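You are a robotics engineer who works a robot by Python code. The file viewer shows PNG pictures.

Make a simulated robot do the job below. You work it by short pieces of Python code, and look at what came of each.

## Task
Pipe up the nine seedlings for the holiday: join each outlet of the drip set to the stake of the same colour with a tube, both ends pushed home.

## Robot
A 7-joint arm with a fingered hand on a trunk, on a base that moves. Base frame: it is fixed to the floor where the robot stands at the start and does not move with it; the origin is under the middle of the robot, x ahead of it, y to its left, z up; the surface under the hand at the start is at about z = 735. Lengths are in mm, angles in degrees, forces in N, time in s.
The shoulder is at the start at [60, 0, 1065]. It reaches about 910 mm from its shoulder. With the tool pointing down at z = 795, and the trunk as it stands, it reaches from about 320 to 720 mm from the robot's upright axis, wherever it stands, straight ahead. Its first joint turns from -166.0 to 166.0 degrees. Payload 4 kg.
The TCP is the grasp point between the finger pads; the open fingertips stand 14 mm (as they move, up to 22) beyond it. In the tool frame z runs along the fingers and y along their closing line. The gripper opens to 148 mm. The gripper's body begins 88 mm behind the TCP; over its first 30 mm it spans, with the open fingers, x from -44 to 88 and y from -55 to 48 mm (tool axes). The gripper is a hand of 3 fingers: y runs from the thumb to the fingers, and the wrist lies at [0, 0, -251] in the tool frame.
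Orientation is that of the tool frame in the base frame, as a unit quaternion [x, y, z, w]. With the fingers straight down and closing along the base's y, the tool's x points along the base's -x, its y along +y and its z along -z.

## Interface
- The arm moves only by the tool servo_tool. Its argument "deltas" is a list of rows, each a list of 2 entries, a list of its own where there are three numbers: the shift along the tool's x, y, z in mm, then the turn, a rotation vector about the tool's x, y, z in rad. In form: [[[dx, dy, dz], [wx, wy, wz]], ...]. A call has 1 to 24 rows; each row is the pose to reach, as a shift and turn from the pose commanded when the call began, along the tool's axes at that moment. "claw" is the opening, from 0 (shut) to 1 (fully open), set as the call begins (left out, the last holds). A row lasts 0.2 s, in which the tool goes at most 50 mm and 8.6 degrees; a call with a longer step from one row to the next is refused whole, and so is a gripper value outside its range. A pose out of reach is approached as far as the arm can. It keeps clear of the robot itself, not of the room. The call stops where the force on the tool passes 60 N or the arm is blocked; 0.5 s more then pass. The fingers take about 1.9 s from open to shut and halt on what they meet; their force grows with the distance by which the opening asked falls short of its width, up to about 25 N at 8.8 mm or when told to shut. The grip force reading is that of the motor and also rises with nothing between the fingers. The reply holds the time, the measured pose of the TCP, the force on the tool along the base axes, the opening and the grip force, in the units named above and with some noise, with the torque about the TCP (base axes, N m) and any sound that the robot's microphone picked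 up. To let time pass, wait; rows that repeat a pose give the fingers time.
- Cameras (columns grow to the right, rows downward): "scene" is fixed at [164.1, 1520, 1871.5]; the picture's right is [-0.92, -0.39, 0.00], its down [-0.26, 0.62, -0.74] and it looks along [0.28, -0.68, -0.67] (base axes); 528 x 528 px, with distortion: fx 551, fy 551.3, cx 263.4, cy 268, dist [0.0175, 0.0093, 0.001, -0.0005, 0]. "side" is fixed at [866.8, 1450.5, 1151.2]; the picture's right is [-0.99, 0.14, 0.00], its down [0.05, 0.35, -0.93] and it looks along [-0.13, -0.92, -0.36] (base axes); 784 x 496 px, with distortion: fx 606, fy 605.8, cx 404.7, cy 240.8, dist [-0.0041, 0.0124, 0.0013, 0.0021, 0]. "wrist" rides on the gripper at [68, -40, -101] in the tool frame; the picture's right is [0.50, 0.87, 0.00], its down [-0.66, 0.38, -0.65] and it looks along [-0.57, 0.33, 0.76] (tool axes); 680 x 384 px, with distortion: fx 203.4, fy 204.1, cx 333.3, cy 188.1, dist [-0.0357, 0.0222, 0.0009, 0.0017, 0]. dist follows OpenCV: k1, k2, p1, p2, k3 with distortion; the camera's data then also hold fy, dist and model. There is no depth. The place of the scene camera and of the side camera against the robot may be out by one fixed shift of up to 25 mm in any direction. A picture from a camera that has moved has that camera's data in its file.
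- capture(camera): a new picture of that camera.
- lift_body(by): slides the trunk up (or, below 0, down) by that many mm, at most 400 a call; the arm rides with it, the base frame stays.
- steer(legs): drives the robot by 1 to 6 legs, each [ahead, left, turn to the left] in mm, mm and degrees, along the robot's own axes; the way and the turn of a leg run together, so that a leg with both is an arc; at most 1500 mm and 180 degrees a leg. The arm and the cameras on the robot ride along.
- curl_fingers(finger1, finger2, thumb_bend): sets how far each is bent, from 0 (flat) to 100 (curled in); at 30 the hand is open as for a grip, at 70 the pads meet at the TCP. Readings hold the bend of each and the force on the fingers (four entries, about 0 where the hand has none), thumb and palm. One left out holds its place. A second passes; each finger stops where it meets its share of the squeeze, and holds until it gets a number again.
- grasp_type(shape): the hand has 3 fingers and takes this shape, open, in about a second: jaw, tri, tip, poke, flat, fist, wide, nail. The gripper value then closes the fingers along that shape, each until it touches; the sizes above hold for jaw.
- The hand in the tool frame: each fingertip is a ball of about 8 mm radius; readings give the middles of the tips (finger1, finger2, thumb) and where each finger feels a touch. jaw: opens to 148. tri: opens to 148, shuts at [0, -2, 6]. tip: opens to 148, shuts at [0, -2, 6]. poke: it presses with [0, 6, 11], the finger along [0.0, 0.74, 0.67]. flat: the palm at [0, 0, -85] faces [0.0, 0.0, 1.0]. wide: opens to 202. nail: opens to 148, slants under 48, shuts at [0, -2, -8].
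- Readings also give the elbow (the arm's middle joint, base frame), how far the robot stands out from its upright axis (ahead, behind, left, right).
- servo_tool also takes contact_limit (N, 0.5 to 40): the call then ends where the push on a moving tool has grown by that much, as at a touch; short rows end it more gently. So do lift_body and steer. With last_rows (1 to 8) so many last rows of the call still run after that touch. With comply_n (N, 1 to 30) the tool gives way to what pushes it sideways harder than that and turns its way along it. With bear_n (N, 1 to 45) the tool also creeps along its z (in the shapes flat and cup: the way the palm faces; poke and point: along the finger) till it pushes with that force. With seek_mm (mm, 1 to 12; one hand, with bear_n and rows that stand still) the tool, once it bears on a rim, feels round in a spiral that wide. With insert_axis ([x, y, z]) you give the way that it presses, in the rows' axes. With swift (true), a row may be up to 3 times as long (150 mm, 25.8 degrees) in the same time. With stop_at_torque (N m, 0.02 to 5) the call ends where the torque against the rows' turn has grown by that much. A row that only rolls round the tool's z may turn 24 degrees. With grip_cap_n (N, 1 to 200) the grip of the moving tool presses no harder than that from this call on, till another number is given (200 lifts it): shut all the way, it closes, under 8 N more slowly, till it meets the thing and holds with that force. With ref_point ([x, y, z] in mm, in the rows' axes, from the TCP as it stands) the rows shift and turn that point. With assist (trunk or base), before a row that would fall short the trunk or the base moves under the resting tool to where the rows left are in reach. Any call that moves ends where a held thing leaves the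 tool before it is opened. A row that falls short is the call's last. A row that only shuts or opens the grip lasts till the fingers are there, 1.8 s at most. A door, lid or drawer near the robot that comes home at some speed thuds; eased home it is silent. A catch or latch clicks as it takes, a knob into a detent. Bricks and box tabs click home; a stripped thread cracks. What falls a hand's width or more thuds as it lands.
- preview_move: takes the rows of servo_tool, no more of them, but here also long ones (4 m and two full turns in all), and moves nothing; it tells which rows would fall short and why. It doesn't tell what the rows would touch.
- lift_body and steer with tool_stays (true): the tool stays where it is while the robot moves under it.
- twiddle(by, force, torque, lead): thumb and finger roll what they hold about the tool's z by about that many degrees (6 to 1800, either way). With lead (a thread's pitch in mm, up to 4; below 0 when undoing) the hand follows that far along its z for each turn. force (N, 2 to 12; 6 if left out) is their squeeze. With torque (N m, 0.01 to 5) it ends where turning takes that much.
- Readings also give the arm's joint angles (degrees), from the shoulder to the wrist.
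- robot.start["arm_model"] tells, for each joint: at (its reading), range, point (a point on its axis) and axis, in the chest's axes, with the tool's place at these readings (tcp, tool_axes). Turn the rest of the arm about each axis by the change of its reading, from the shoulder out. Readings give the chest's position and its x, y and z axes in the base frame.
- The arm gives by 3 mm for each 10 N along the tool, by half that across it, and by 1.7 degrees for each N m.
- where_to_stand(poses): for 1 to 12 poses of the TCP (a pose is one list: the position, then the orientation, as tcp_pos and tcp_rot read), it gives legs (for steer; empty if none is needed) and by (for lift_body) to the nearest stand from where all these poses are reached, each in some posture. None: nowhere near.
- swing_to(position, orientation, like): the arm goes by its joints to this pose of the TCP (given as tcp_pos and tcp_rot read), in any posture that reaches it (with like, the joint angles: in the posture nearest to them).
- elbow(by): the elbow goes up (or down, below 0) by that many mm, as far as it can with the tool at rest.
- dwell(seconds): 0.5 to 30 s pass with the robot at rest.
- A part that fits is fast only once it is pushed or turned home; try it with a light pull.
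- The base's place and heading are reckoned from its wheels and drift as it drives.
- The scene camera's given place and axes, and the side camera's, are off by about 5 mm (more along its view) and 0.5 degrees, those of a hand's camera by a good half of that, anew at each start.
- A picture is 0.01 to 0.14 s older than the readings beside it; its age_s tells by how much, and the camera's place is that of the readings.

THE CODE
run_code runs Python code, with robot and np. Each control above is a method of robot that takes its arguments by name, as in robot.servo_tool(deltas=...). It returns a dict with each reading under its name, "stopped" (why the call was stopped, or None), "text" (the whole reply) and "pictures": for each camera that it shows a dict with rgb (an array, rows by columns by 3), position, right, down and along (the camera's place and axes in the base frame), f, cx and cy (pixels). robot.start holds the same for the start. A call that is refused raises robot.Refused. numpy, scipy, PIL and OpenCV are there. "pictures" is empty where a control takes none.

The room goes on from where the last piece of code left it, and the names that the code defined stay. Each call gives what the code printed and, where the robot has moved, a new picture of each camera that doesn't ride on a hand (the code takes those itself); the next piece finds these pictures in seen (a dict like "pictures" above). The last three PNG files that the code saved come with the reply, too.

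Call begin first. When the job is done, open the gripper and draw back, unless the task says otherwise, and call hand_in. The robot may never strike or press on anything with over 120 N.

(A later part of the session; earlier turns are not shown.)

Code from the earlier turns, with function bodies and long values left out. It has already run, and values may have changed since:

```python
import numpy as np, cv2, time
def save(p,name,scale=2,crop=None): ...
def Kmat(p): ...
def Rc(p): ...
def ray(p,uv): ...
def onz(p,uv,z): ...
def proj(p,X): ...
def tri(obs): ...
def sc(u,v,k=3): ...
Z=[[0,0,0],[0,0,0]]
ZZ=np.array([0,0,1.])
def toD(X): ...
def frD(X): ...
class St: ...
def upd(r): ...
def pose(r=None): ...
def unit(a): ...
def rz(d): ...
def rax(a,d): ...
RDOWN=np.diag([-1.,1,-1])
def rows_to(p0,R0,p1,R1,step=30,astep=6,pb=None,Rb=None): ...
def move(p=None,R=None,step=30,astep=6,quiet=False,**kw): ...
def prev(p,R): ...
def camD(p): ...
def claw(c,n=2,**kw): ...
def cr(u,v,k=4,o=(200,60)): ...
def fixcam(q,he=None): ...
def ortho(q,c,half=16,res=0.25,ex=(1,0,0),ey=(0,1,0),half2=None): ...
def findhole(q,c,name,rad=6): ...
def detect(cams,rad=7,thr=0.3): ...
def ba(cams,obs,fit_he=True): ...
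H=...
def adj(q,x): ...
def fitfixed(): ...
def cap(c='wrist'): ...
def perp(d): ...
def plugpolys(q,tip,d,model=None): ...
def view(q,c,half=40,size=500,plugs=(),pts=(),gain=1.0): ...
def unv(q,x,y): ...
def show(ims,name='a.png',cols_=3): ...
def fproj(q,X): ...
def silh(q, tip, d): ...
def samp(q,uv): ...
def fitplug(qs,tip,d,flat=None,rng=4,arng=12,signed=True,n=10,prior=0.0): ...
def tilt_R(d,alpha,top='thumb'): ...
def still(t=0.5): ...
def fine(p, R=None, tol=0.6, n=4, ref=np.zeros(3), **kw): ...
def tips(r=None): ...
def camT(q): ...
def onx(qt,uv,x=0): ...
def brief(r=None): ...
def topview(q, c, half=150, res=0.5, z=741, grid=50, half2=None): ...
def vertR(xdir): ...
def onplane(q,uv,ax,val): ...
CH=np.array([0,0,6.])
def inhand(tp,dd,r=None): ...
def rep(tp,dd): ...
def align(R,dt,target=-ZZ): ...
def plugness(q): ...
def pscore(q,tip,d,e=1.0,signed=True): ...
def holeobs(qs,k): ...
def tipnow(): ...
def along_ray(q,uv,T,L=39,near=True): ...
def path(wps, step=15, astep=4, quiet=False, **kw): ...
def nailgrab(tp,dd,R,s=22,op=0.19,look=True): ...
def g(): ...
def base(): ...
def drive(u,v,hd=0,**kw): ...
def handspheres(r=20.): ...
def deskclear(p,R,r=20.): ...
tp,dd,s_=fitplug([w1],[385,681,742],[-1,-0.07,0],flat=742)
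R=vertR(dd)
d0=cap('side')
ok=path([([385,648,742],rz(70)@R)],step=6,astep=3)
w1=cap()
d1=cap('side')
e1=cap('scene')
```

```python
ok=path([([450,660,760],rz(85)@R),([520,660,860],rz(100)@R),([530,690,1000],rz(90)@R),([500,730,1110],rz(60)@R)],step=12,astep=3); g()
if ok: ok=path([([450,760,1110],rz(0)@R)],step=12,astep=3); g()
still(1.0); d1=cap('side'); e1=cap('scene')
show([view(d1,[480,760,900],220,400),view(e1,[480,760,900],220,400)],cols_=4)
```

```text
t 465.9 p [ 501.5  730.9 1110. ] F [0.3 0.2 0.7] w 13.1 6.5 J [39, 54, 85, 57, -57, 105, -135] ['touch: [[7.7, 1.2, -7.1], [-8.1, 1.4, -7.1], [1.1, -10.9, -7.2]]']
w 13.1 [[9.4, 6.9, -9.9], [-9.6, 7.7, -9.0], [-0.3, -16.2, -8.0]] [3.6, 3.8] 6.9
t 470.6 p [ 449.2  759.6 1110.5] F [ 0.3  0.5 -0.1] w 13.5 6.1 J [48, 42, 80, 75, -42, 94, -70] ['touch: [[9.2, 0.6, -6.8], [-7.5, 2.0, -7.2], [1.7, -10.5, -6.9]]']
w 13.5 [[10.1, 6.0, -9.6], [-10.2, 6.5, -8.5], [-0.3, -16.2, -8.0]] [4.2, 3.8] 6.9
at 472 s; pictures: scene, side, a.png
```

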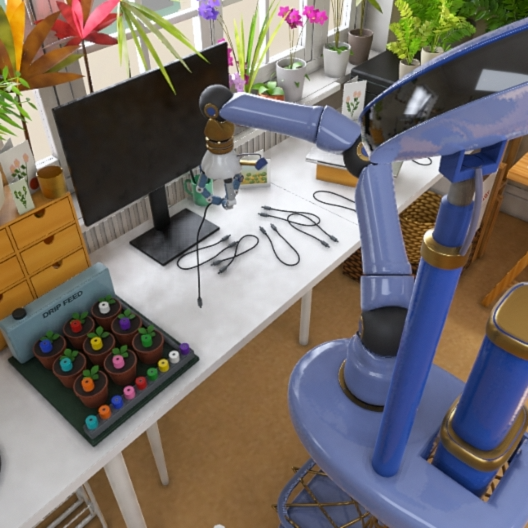

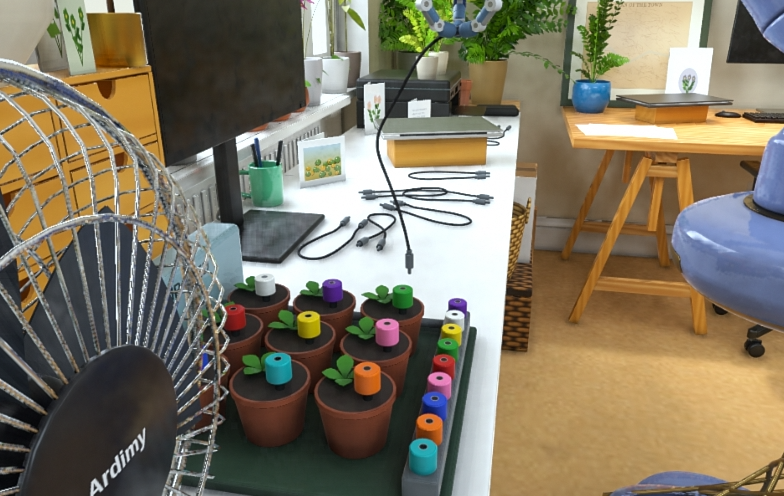

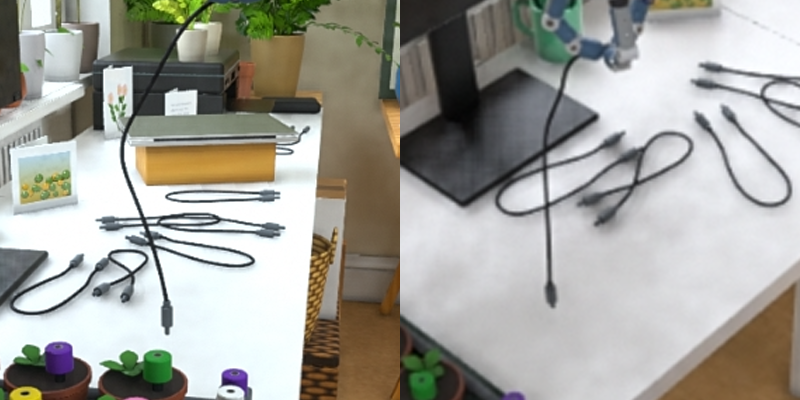

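```python
upd(robot.elbow(by=250)); brief()
ok=path([([420,770,1105],None),([430,760,1000],None),([430,730,880],None),([430,690,790],None),([425,660,742],None),([425,660,737],None)],step=12,astep=3); g()
claw(0.3,n=3,grip_cap_n=200)
p0,R0=pose()
path([(p0+[0,0,60],None)],step=12,quiet=True)
upd(robot.grasp_type(shape='jaw'))
path([([440,760,840],RDOWN@rz(30))],step=20,astep=6,quiet=True)
still(); w1=cap()
show([topview(w1,[480,750],160,0.5)],cols_=4)
```

```text
t 473.5 p [ 449.1  760.7 1109.7] F [ 0.  -0.6 -0.4] w 13.5 5.6 J [11, 22, 10, 75, -4, 83, -97] ['touch: [[8.6, 0.9, -7.0], [-7.5, 2.1, -6.5], [0.8, -10.0, -7.1]]', 'out of reach, approached as far as the arm can: row 1']
t 481.8 p [425.8 660.9 736.1] F [ 1.2 -0.  -1. ] w 12.9 6.2 J [22, 51, 7, 99, -10, 30, -104] ['touch: [[8.0, 0.9, -5.8], [-7.7, 2.2, -5.5], [1.4, -10.5, -6.8]]']
w 12.9 [[8.8, 6.2, -9.6], [-9.7, 7.8, -10.3], [-0.3, -15.9, -7.3]] [4.4, 3.2] 7.0
at 490 s; pictures: scene, side, a.png
```

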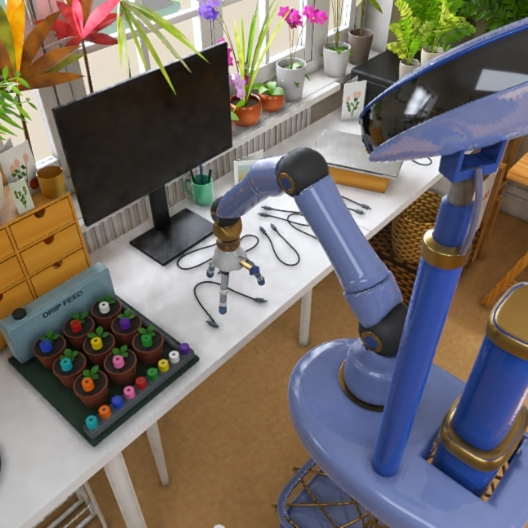

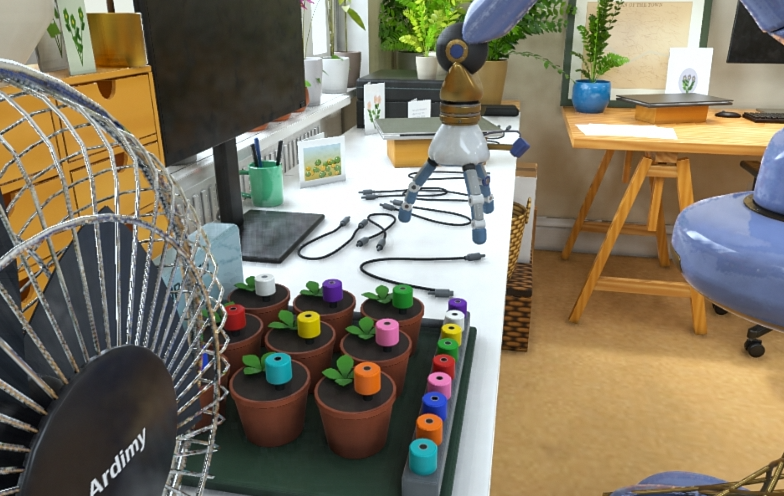

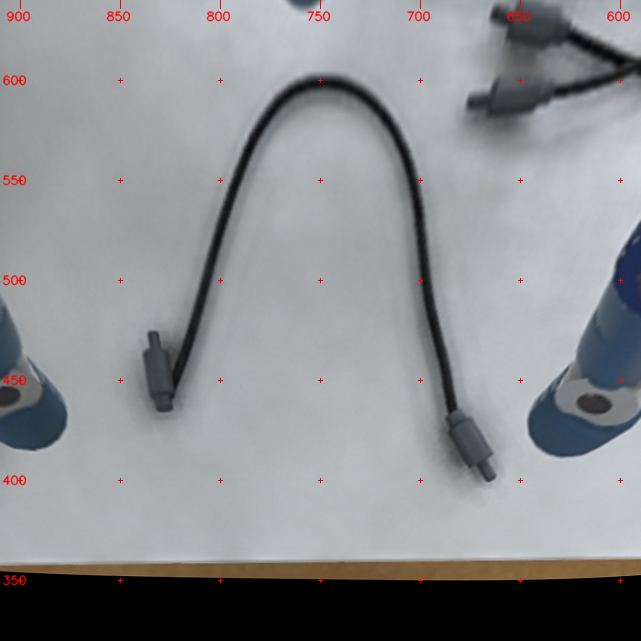

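```python
tp,dd,s_=fitplug([w1],[474,833,741.5],[0.99,0.14,0],flat=741.5);print(tp,dd.round(3).tolist(),s_)
R=vertR(-dd)
ok=nailgrab(tp+[0,-2.5,0],dd,R,s=21,op=0.24); print(ok); brief()
still(); w2=cap(); ims=[view(w2,pose()[0],45,501)]
if ok:
    ok=path([([420,860,744],R),([375,870,743],R)],step=8,astep=3); g()
still(); w1=cap(); d1=cap('side'); e1=cap('scene')
show(ims+[view(d1,[400,800,735],130,501),topview(e1,[450,780],150,0.6)],cols_=4)
```

```text
[474.  833.5 741.5] [0.988, 0.153, 0.0] 3.605426239484362
touch z 735.1 [[17.3, 11.4, 0.0], [-18.7, 9.6, -0.3], None]
w 14.4 [[16.7, 10.6, -8.0], [-13.8, 8.3, -9.4], [0.6, -13.3, -8.0]] [6.9, 7.6, 0.0, 0.1, 7.9, 0.0] [[11.7, 6.9, -8.5], [-9.7, 4.5, -9.3], [0.2, -6.6, -8.4]]
True
t 506.9 p [454.3 832.3 749.9] F [-0.   0.1  0.1] w 14.4 9.4 J [1, 50, 7, 97, -10, 34, -86] ['touch: [[11.7, 6.9, -8.5], [-9.7, 4.5, -9.3], [0.2, -6.6, -8.4]]']
t 511.1 p [373.4 867.4 744.1] F [ 0.3 -1.1 -0.2] w 14.4 9.4 J [-5, 44, 6, 114, -11, 22, -79] ['touch: [[11.8, 6.3, -7.9], [-11.2, 4.9, -9.4], [0.1, -7.0, -8.4]]']
w 14.4 [[16.7, 10.6, -8.0], [-13.8, 8.3, -9.4], [-0.5, -12.4, -8.0]] [6.7, 7.6] 8.1
at 513 s; pictures: scene, side, a.png
```

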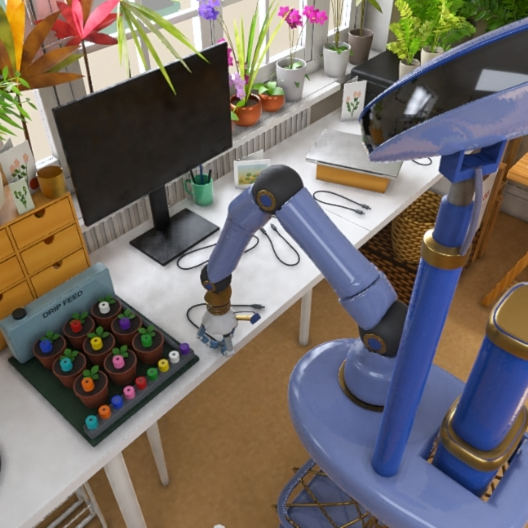

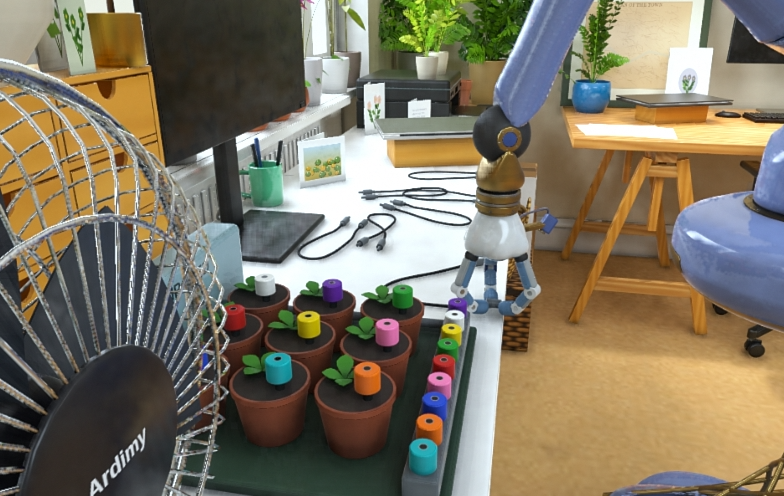

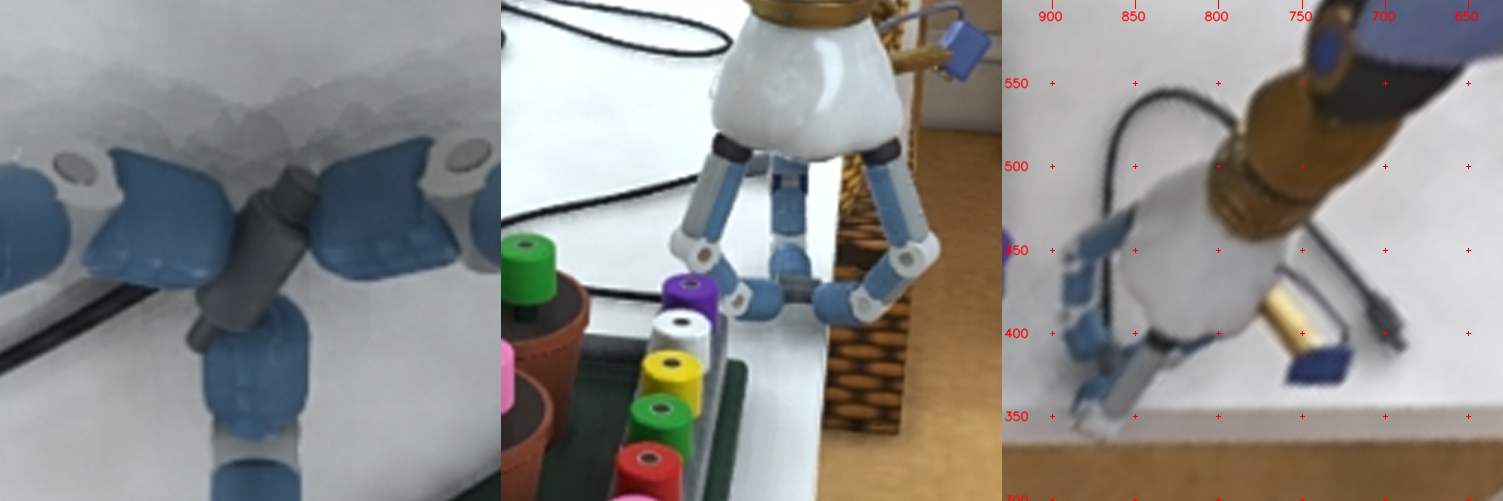

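```python
ok=path([([334,870,742],R),([334,870,738],R)],step=6,astep=3); g()
e0=cap('scene')
claw(0.3,n=3,grip_cap_n=200); still(1.0)
p0,R0=pose()
path([(p0+[0,0,50],None)],step=10,quiet=True)
upd(robot.grasp_type(shape='jaw'))
still(1.5); w1=cap(); d1=cap('side'); e1=cap('scene')
show([view(w1,[318,868,715],60,501),view(d1,[340,868,715],70,501),topview(e1,[420,790],150,0.6)],cols_=4)
```

```text
t 518.3 p [334.5 873.  736.2] F [-0.9  0.2  0.8] w 14.4 9.3 J [-7, 42, 5, 122, -11, 16, -77] ['touch: [[11.2, 5.5, -7.8], [-9.6, 4.5, -9.1], [-0.1, -7.6, -8.5]]']
w 14.4 [[16.7, 10.6, -8.0], [-13.8, 8.3, -9.4], [-0.5, -12.4, -8.0]] [6.8, 7.6] 8.4
at 527 s; pictures: scene, side, a.png
```

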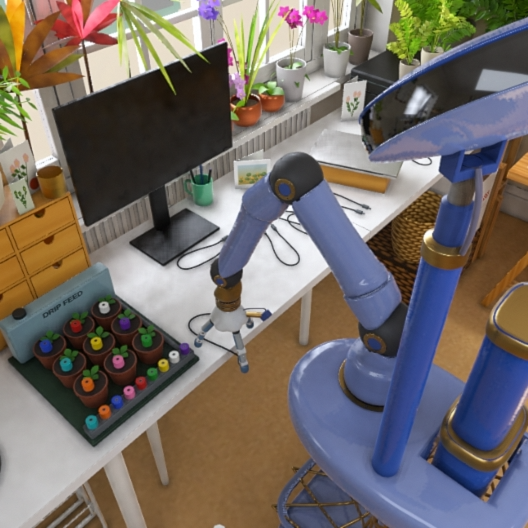

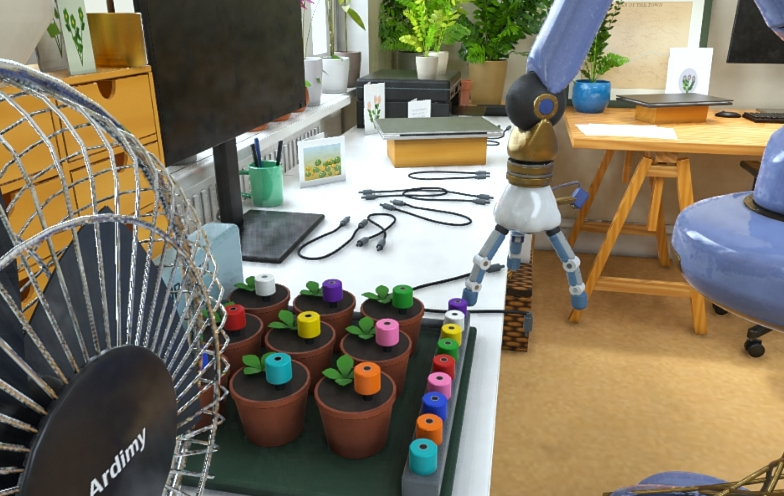

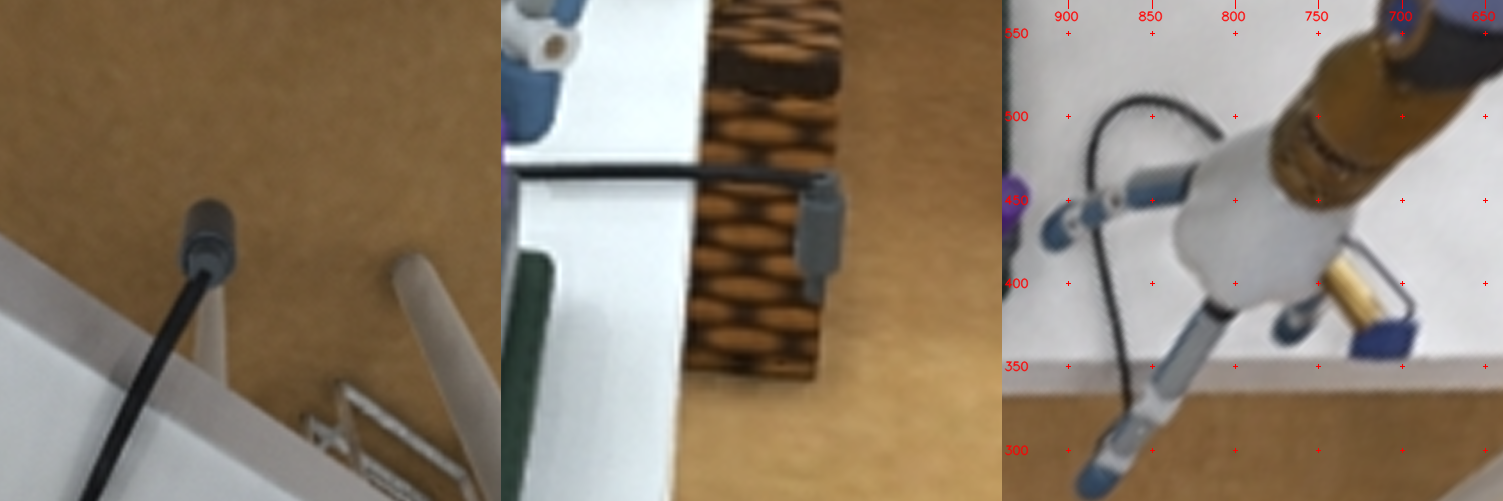

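```python
C,e=tri([(w1,unv(w1,208,262)),(d1,unv(d1,321,180))]);print(C,e)
tp,dd,s_=fitplug([w1,d1],C-ZZ*38,-ZZ,signed=False,rng=2,arng=4,prior=0.05);print(tp,dd.round(3).tolist(),s_)
ims=[view(d1,tp-dd*19,35,400,[(tp,dd)])]
R=RDOWN@rz(90-5)
c=tp-dd*23
print(deskclear(c-R@CH,R,19))
claw(0.3)
path([(c+[0,0,75]-R@CH,R),(c+[0,0,35]-R@CH,R)],step=15,astep=7,quiet=True)
still(); w2=cap(); d2=cap('side')
tp2,dd2,s_=fitplug([w2,d2],tp,dd,signed=False,rng=2,arng=4,prior=0.05);print(tp2,dd2.round(3).tolist(),s_)
ims+=[view(w2,c,45,400,[(tp2,dd2)]),view(d2,c,45,400,[(tp2,dd2)],tips())]
show(ims,cols_=4)
```

```text
[321.5 857.6 733.4] [array([-0.7,  0.7]), array([0.5, 0.2])]
[322.5 858.2 696.2] [0.015, -0.003, -1.0] 1.8742058610635182
(np.float64(8.155017266723974), array([-28.1,  16.2,  -8. ,  10. ]))
[322.4 855.  695.6] [0.021, -0.023, -1.0] 2.073755054145951
at 538 s; pictures: scene, side, a.png
```

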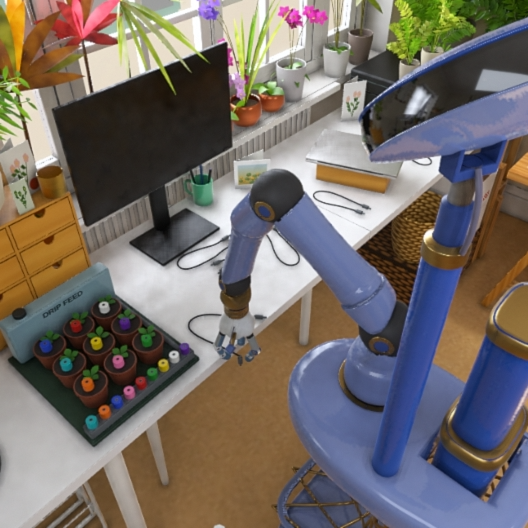

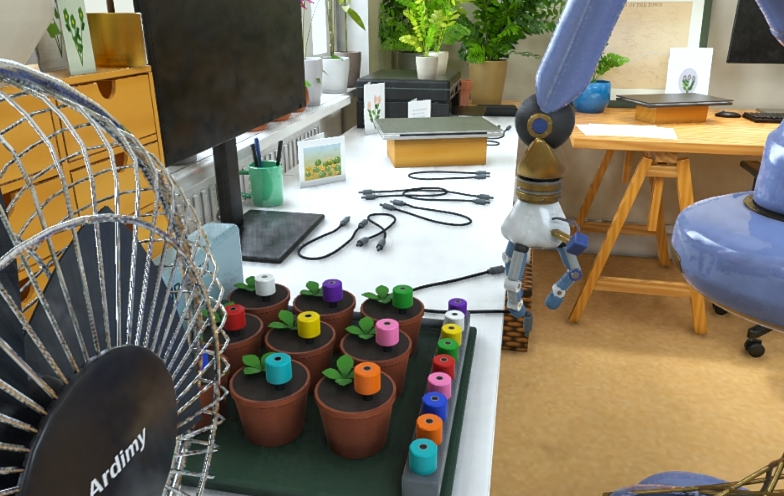

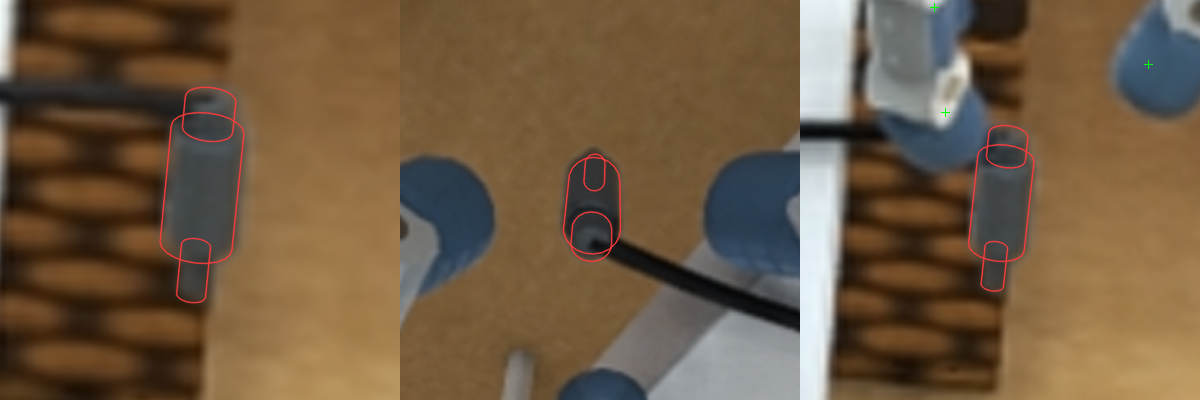

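```python
tp=(tp+2*tp2)/3; c=tp+ZZ*24.5
claw(0.16)
fine(c+ZZ*24,R,ref=CH)
p0,R0=pose(); move(p0-ZZ*24,R0,step=4,contact_limit=2,quiet=True); print(fine(c,R,ref=CH,n=2,tol=0.8))
w2=cap(); d2=cap('side')
r=claw(0.0,n=6,grip_cap_n=5); g(); print(r.get('touch'))
r=claw(0.0,n=4,grip_cap_n=15); g(); print(r.get('touch'))
still(); w3=cap(); d3=cap('side')
show([view(w2,c,30,400,gain=1.3),view(d2,c,35,400),view(w3,c,30,400,gain=1.3),view(d3,c,35,400)],cols_=4)
```

```text
[-1.2 -0.3 -0.1]
w 9.4 [[10.6, 6.1, 6.4], [-11.5, 5.9, 6.1], [1.3, -13.5, 5.7]] [5.0, 5.0] 5.0
[[5.1, 3.2, 5.4], [-5.0, 3.2, 6.0], [-0.8, -6.8, 6.1]]
w 8.5 [[9.0, 5.1, 5.4], [-10.3, 6.0, 5.4], [0.0, -12.1, 5.5]] [13.3, 13.7] 13.6
[[4.3, 2.6, 5.8], [-5.7, 2.8, 6.2], [-1.0, -6.3, 6.7]]
at 548 s; pictures: scene, side, a.png
```

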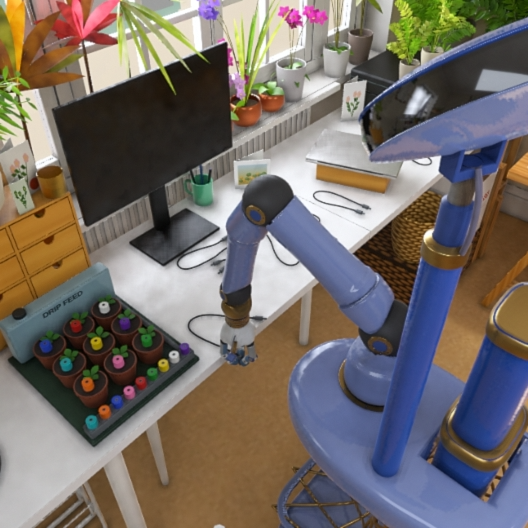

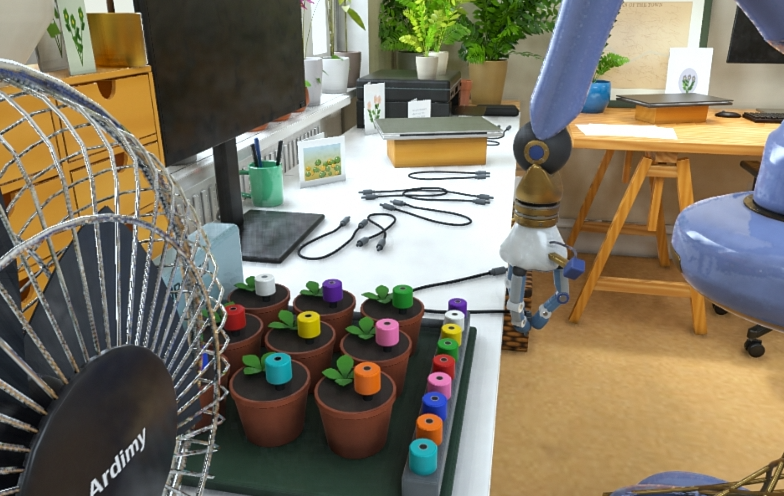

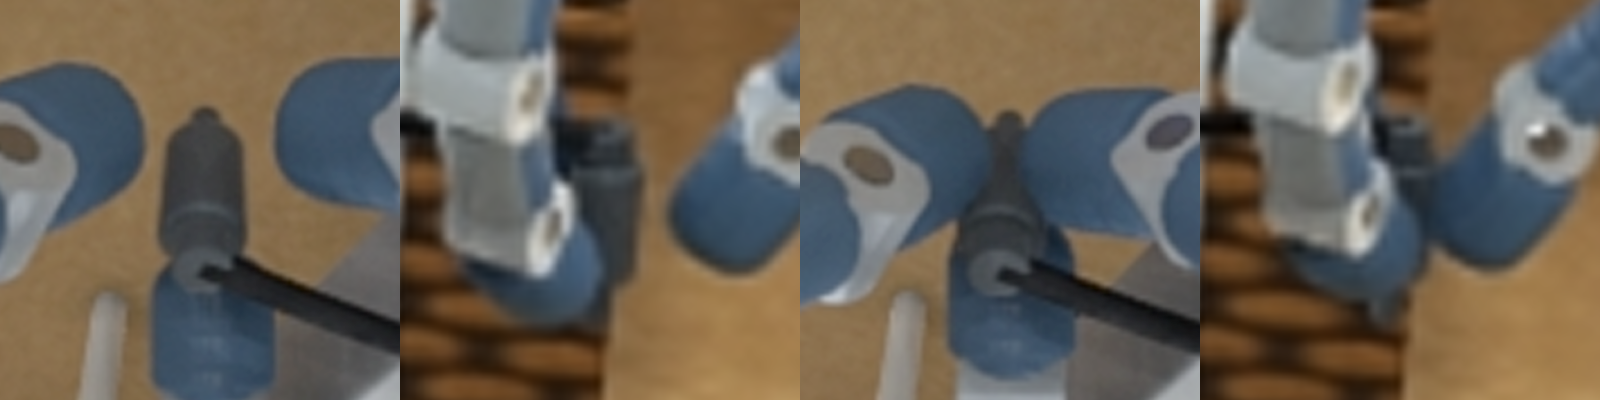

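```python
p0,R0=pose()
ok=path([(p0+[0,0,40],None),([370,850,850],None),([420,810,1000],None),([430,810,1150],None)],step=14); g()
still(1.5); w3=cap(); d3=cap('side'); e3=cap('scene'); p0,R0=pose()
show([view(w3,p0+R0@CH,30,400,gain=1.3),view(d3,p0-ZZ*200,240,400),view(e3,p0-ZZ*200,240,400)],cols_=4)
```

```text
t 555.7 p [ 430.3  808.4 1150.5] F [ 1.   0.2 -0.1] w 8.4 14.7 J [-21, 20, -27, 73, 9, 89, -9] ['touch: [[4.6, 3.2, 6.6], [-6.0, 3.5, 6.7], [-0.3, -7.2, 6.0]]']
w 8.4 [[9.0, 5.1, 5.4], [-10.3, 5.8, 5.6], [0.0, -12.1, 5.5]] [12.5, 13.9] 13.3
at 559 s; pictures: scene, side, a.png
```

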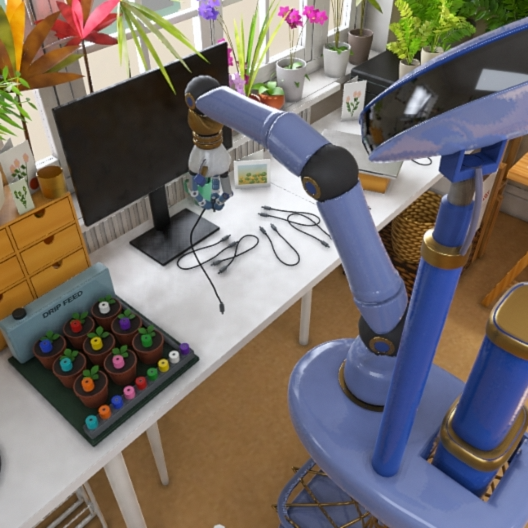

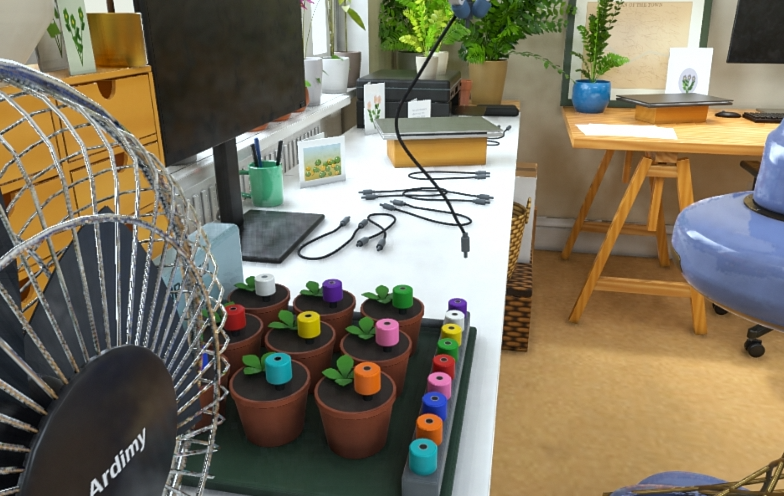

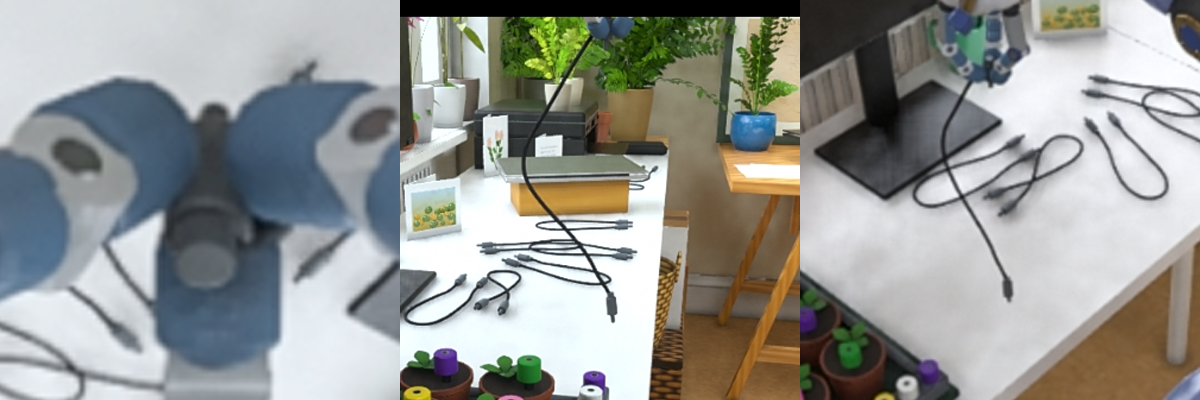

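```python
Ra=RDOWN@rz(170); Rb=RDOWN@rz(250)
ok=path([([420,830,1150],Ra),([380,880,1150],Rb)],step=14,astep=5); g()
if ok: ok=path([([300,930,1140],None),([300,955,900],None),([413,960,860],None)],step=14); g()
still(1.5); w3=cap(); d3=cap('side'); e3=cap('scene'); p0,R0=pose()
for k in H:
    X,s_,_=findhole(w3,H[k],k,7)
    if s_>0.3: print(k,X-H[k],round(float(s_),2))
show([view(w3,p0+R0@CH,60,400,gain=1.3),view(d3,p0+R0@CH,50,400),view(e3,p0-ZZ*150,240,400)],cols_=4)
```

```text
t 567.5 p [ 381.3  879.1 1150.9] F [0.1 0.3 0.2] w 8.4 14.8 J [-54, 16, -54, 84, 13, 87, 161] ['touch: [[4.4, 2.8, 4.6], [-6.2, 3.4, 6.3], [-1.2, -6.9, 5.3]]']
w 8.4 [[9.0, 5.1, 5.4], [-10.3, 5.8, 5.6], [0.0, -12.1, 5.5]] [12.4, 13.8] 13.5
t 575.5 p [415.5 961.3 858.7] F [ 0.   0.  -0.5] w 8.4 15.1 J [-60, 52, -58, 100, 51, 59, 143] ['touch: [[4.4, 3.2, 4.6], [-5.7, 2.8, 5.4], [-1.1, -7.0, 6.6]]']
w 8.4 [[9.0, 5.1, 5.4], [-10.3, 5.8, 5.6], [0.0, -12.1, 5.5]] [11.9, 14.0] 13.6
o_purple [ 0.  -0.8  0. ] 0.63
s_green [0.5 0.2 0. ] 0.64
s_purple [1.2 0.  0. ] 0.74
s_pink [0.2 1.  0. ] 0.54
s_yellow [0.2 1.5 0. ] 0.69
s_orange [0.2 0.8 0. ] 0.36
at 578 s; pictures: scene, side, a.png
```

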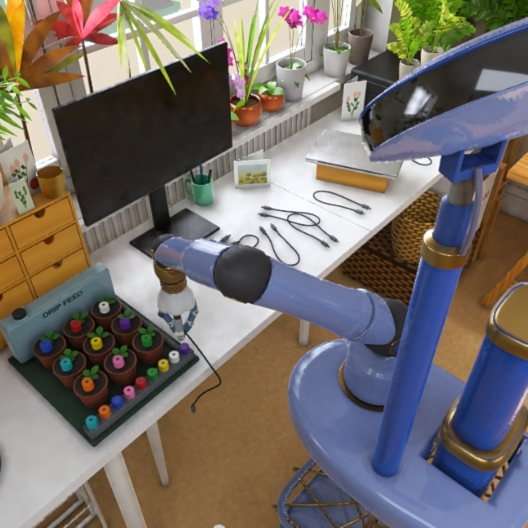

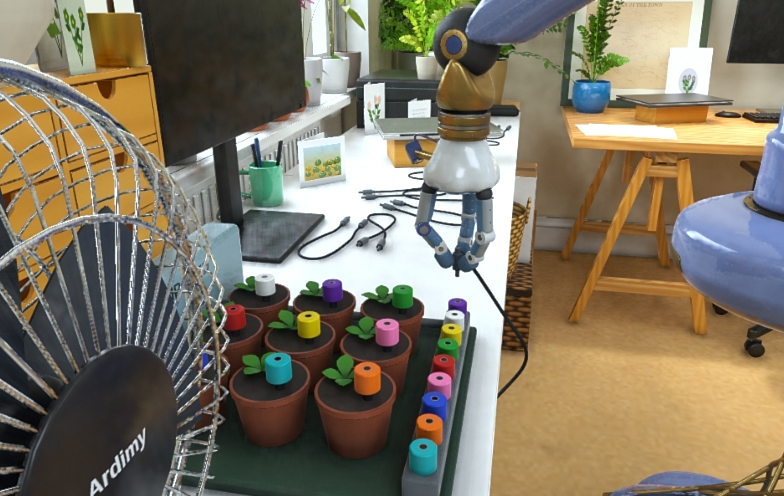

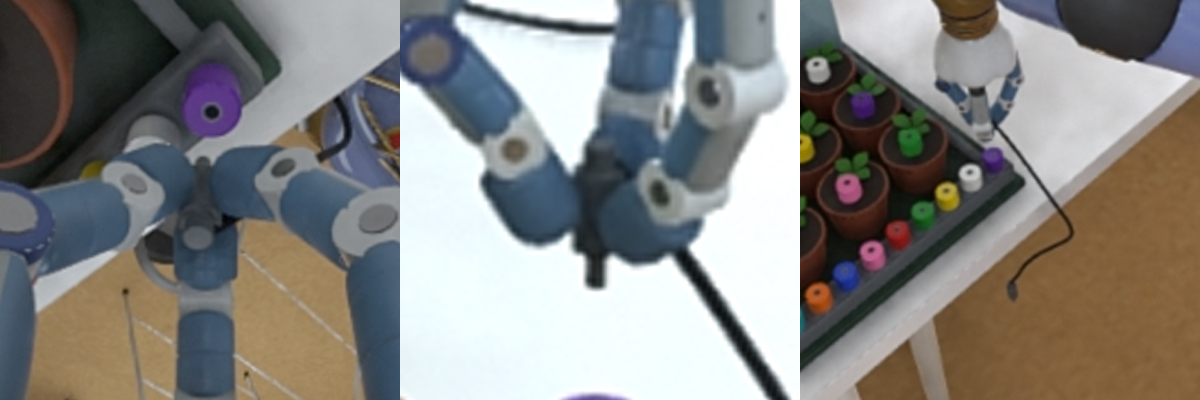

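```python
IH=(np.array([-0.5,0,30.5]),np.array([0,0,1.]))
tp,dd,s_=fitplug([w3,d3],p0+R0@IH[0],R0@IH[1],signed=False,rng=2,arng=5,prior=0.08);print(tp,dd.round(3).tolist(),s_); rep(tp,dd)
ims=[view(w3,tp-dd*19,30,400,[(tp,dd)],gain=1.3),view(d3,tp-dd*19,30,400,[(tp,dd)])]
IH=inhand(tp,dd)
hole=H['o_purple']+[0.2,-0.5,0]
Rn=align(R0,unit(IH[1]+[0,0,1.]))
move(hole+[0,0,14]-Rn@IH[0],Rn,step=12,quiet=True)
print(fine(hole+[0,0,7],Rn,ref=IH[0]))
still(); w3=cap(); d3=cap('side'); p0,R0=pose()
ims+=[view(w3,hole,30,400,[(tipnow(),R0@IH[1])],[hole],gain=1.3),view(d3,hole,30,400,[(tipnow(),R0@IH[1])],[hole])]
show(ims,cols_=4)
```

```text
[415.6 960.9 829.6] [0.025, -0.032, -0.999] 3.1766464414442708
tip in tool [ 0.3 -0.1 29.4] dir [0.04, -0.01, 1.0] theta 2 axis at z=6: [-0.6  0.1  6. ] s=23.4
[-0.1  0.2  0. ]
at 582 s; pictures: scene, side, a.png
```

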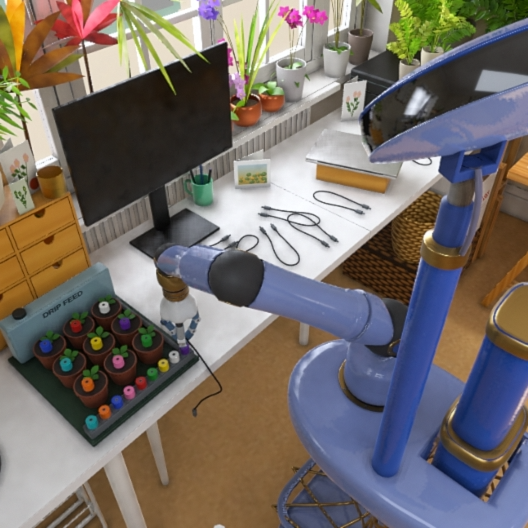

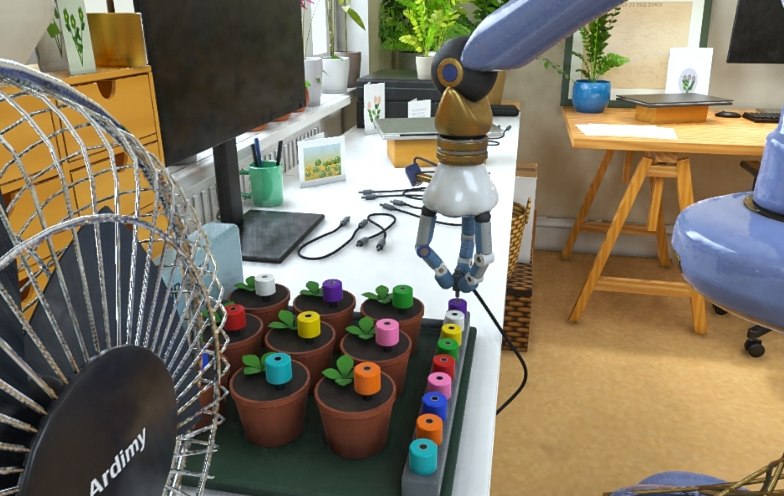

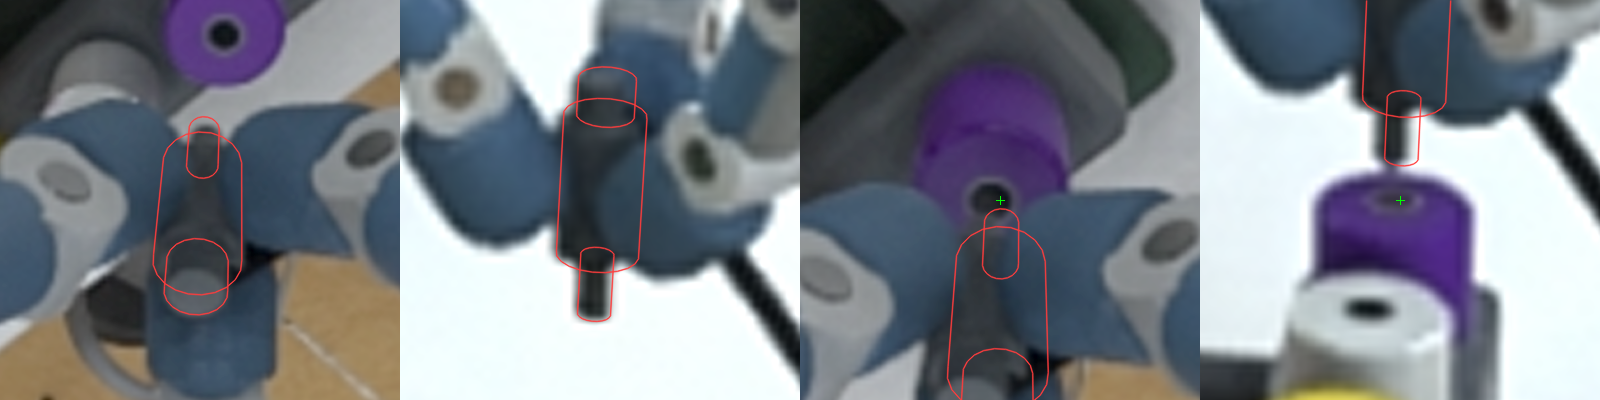

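```python
p0,R0=pose()
move(p0+[0,0,-19],R0,step=1.0,contact_limit=4)
print(tipnow()-hole); g()
r=upd(robot.servo_tool(deltas=[Z]*6,bear_n=10,seek_mm=3)); print(r['text'].split('chest axes')[1][60:]); brief(); print(tipnow()-hole); g()
still(); w3=cap(); d3=cap('side')
show([view(w3,hole,30,400,gain=1.3),view(d3,hole+ZZ*8,30,400)],cols_=4)
```

```text
err 8.7 0.0 t 585.3 p [413.6 958.  819.5] F [-1.  -0.2 -0.3] w 8.7 14.6 J [-57, 55, -54, 100, 55, 56, 140] ['touch: [[3.8, 2.6, 5.0], [-6.4, 2.3, 5.8], [-1.2, -7.2, 6.6]]', 'stopped in row 14: the force on the tool changed by as much as was asked; the commanded pose now lies on the r']
[ 0.2 -1.3 -3.4]
w 8.7 [[9.0, 5.1, 5.4], [-10.3, 5.8, 5.6], [0.0, -12.1, 5.5]] [12.8, 14.2] 13.2
0.0001, 1.0]]
heard: snap
stopped in row 6: it sank and bears again, or is held from two sides; the commanded pose is now the measured one
t 597.0 p [412.5 959.3 811.8] F [-0.6  0.1  6. ] w 8.3 15.1 J [-56, 55, -53, 100, 55, 55, 140] ['touch: [[3.7, 3.2, 5.2], [-6.0, 2.9, 6.6], [-0.6, -7.1, 5.6]]', 'the tool went since the first touch: [-0.4, 0.0, -5.3]', 'heard: snap', 'stopped in row 6: it sank and bears again, or is held from two sides; the commanded pose is now the measured o']
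[ -1.    0.3 -11.1]
w 8.3 [[7.7, 4.8, 5.7], [-10.3, 5.8, 5.6], [0.0, -12.1, 5.5]] [13.5, 15.1] 14.8
at 597 s; pictures: scene, side, a.png
```

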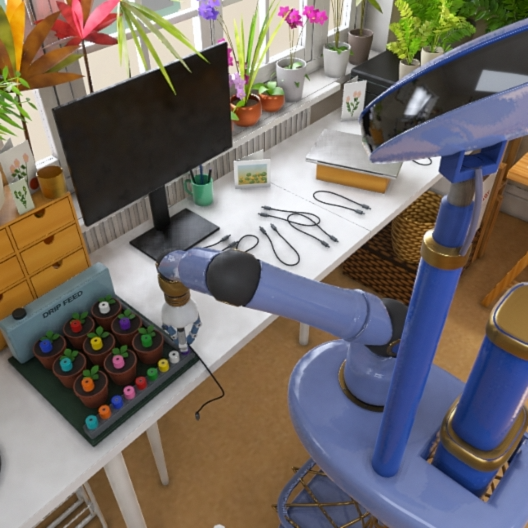

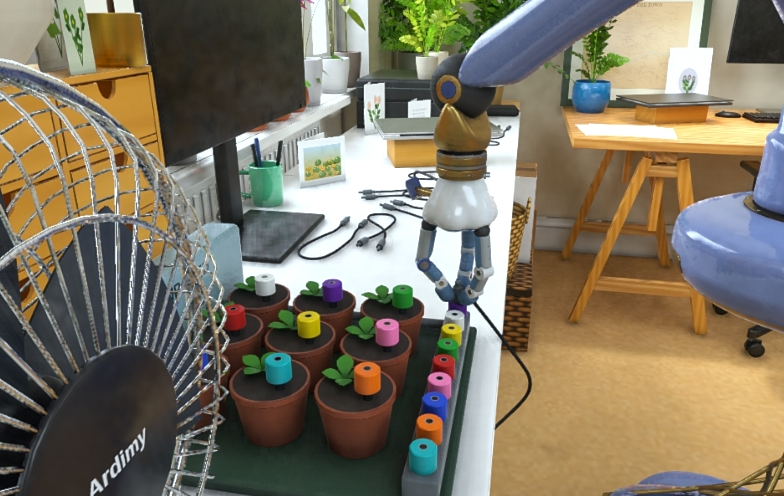

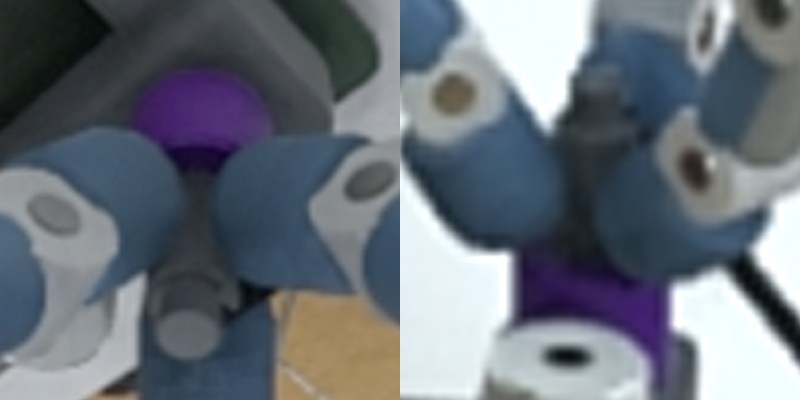

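```python
def pulltest(lim=2.0):
    # unload, then pull lightly
    out=[]
    for i in range(10):
        p0,R0=pose()
        r=upd(robot.servo_tool(deltas=[[[float(x) for x in R0.T@ZZ*0.6],[0,0,0]]]*3))
        F=toD(r.get('mean force',r['contact_force']))[2]; out.append((round(pose()[0][2],1),round(F,1)))
        if F<-lim: break
    print('pull',[(float(a),float(b)) for a,b in out],r.get('heard')); return F<-lim
held=pulltest()
if held:
    claw(0.16,n=2,grip_cap_n=200)
    p0,R0=pose()
    path([(p0+ZZ*45,None)],step=6,quiet=True,contact_limit=3)
    still(1.0); w3=cap(); d3=cap('side'); e3=cap('scene')
    show([view(w3,hole+ZZ*8,40,400,gain=1.3),view(d3,hole+ZZ*12,35,400,[(hole-ZZ*10,-ZZ)]),view(e3,[380,950,650],200,400)],cols_=4)
```

```text
pull [(811.9, 0.5), (811.9, 0.8), (812.1, -2.1)] None
at 604 s; pictures: scene, side, a.png
```

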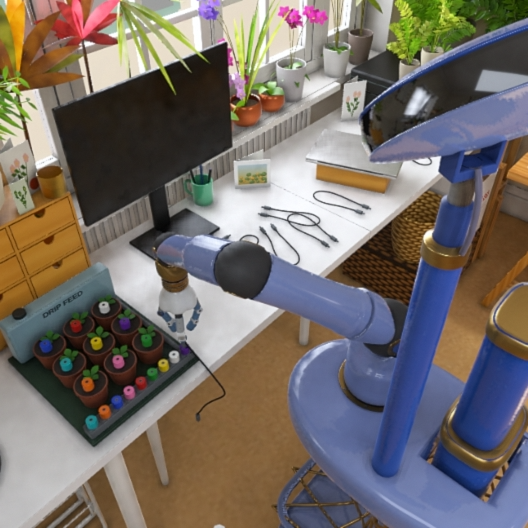

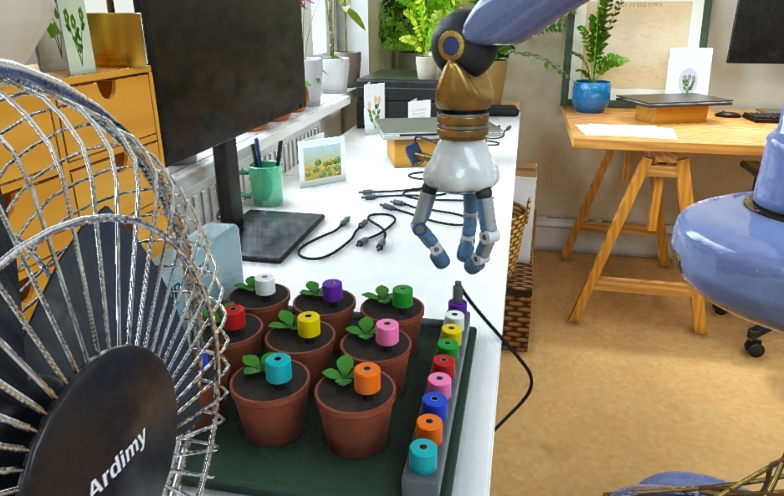

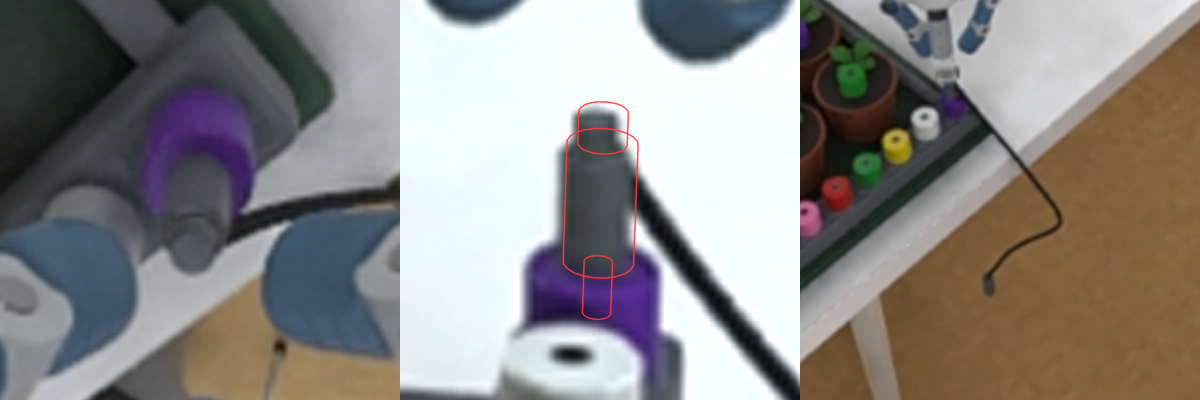

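```python
e3=cap('scene')
print(onplane(e3,(197,416),1,960))
p0,R0=pose()
path([([380,900,900],RDOWN@rz(170)),([260,850,860],RDOWN@rz(60))],step=20,astep=7,quiet=True)
upd(robot.elbow(by=200))
def lookR(zdir,camdir):
    # tool z along zdir, camera side towards camdir
    z=unit(zdir); c=np.array(camdir,float); c=unit(c-z*(c@z)); R=np.array([c,np.cross(z,c),z]).T
    return R@rz(30)
Rl=lookR([0.45,0.45,-0.8],[-1,-0.3,0])
claw(1.0)
print(prev([240,850,700],Rl))
path([([240,850,700],Rl)],step=20,astep=6)
still(1.0); w1=cap(); e1=cap('scene'); d1=cap('side'); save(w1,'a.png',2)
```

```text
[412.  960.  485.3]
would fall short: row 2, 3, 4, 5 (row 2: joint 4 at its end (1 is at the shoulder); short by 28.0 mm and 10.0 degrees; the last pose is in reach with the trunk moved by 50.0 mm; with assist the robot looks for a place from which the rows are in reach)
fingertips at the last pose, as now bent (base frame): [[471.0, 805.0, 699.0], [571.0, 711.0, 737.0], [467.0, 672.0, 649.0]]
None
PATH FAIL err 123.2 43.0 t 614.1 p [256.  849.4 822.2] F [ 0.1  1.3 -0.4] w 147.3 0.0 J [-10, 18, -2, 146, 27, 8, -57] ['out of reach, approached as far as the arm can: row 3 (row 3: joint 4 at its end (1 is at the shoulder); short']
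at 615 s; pictures: scene, side, a.png
```

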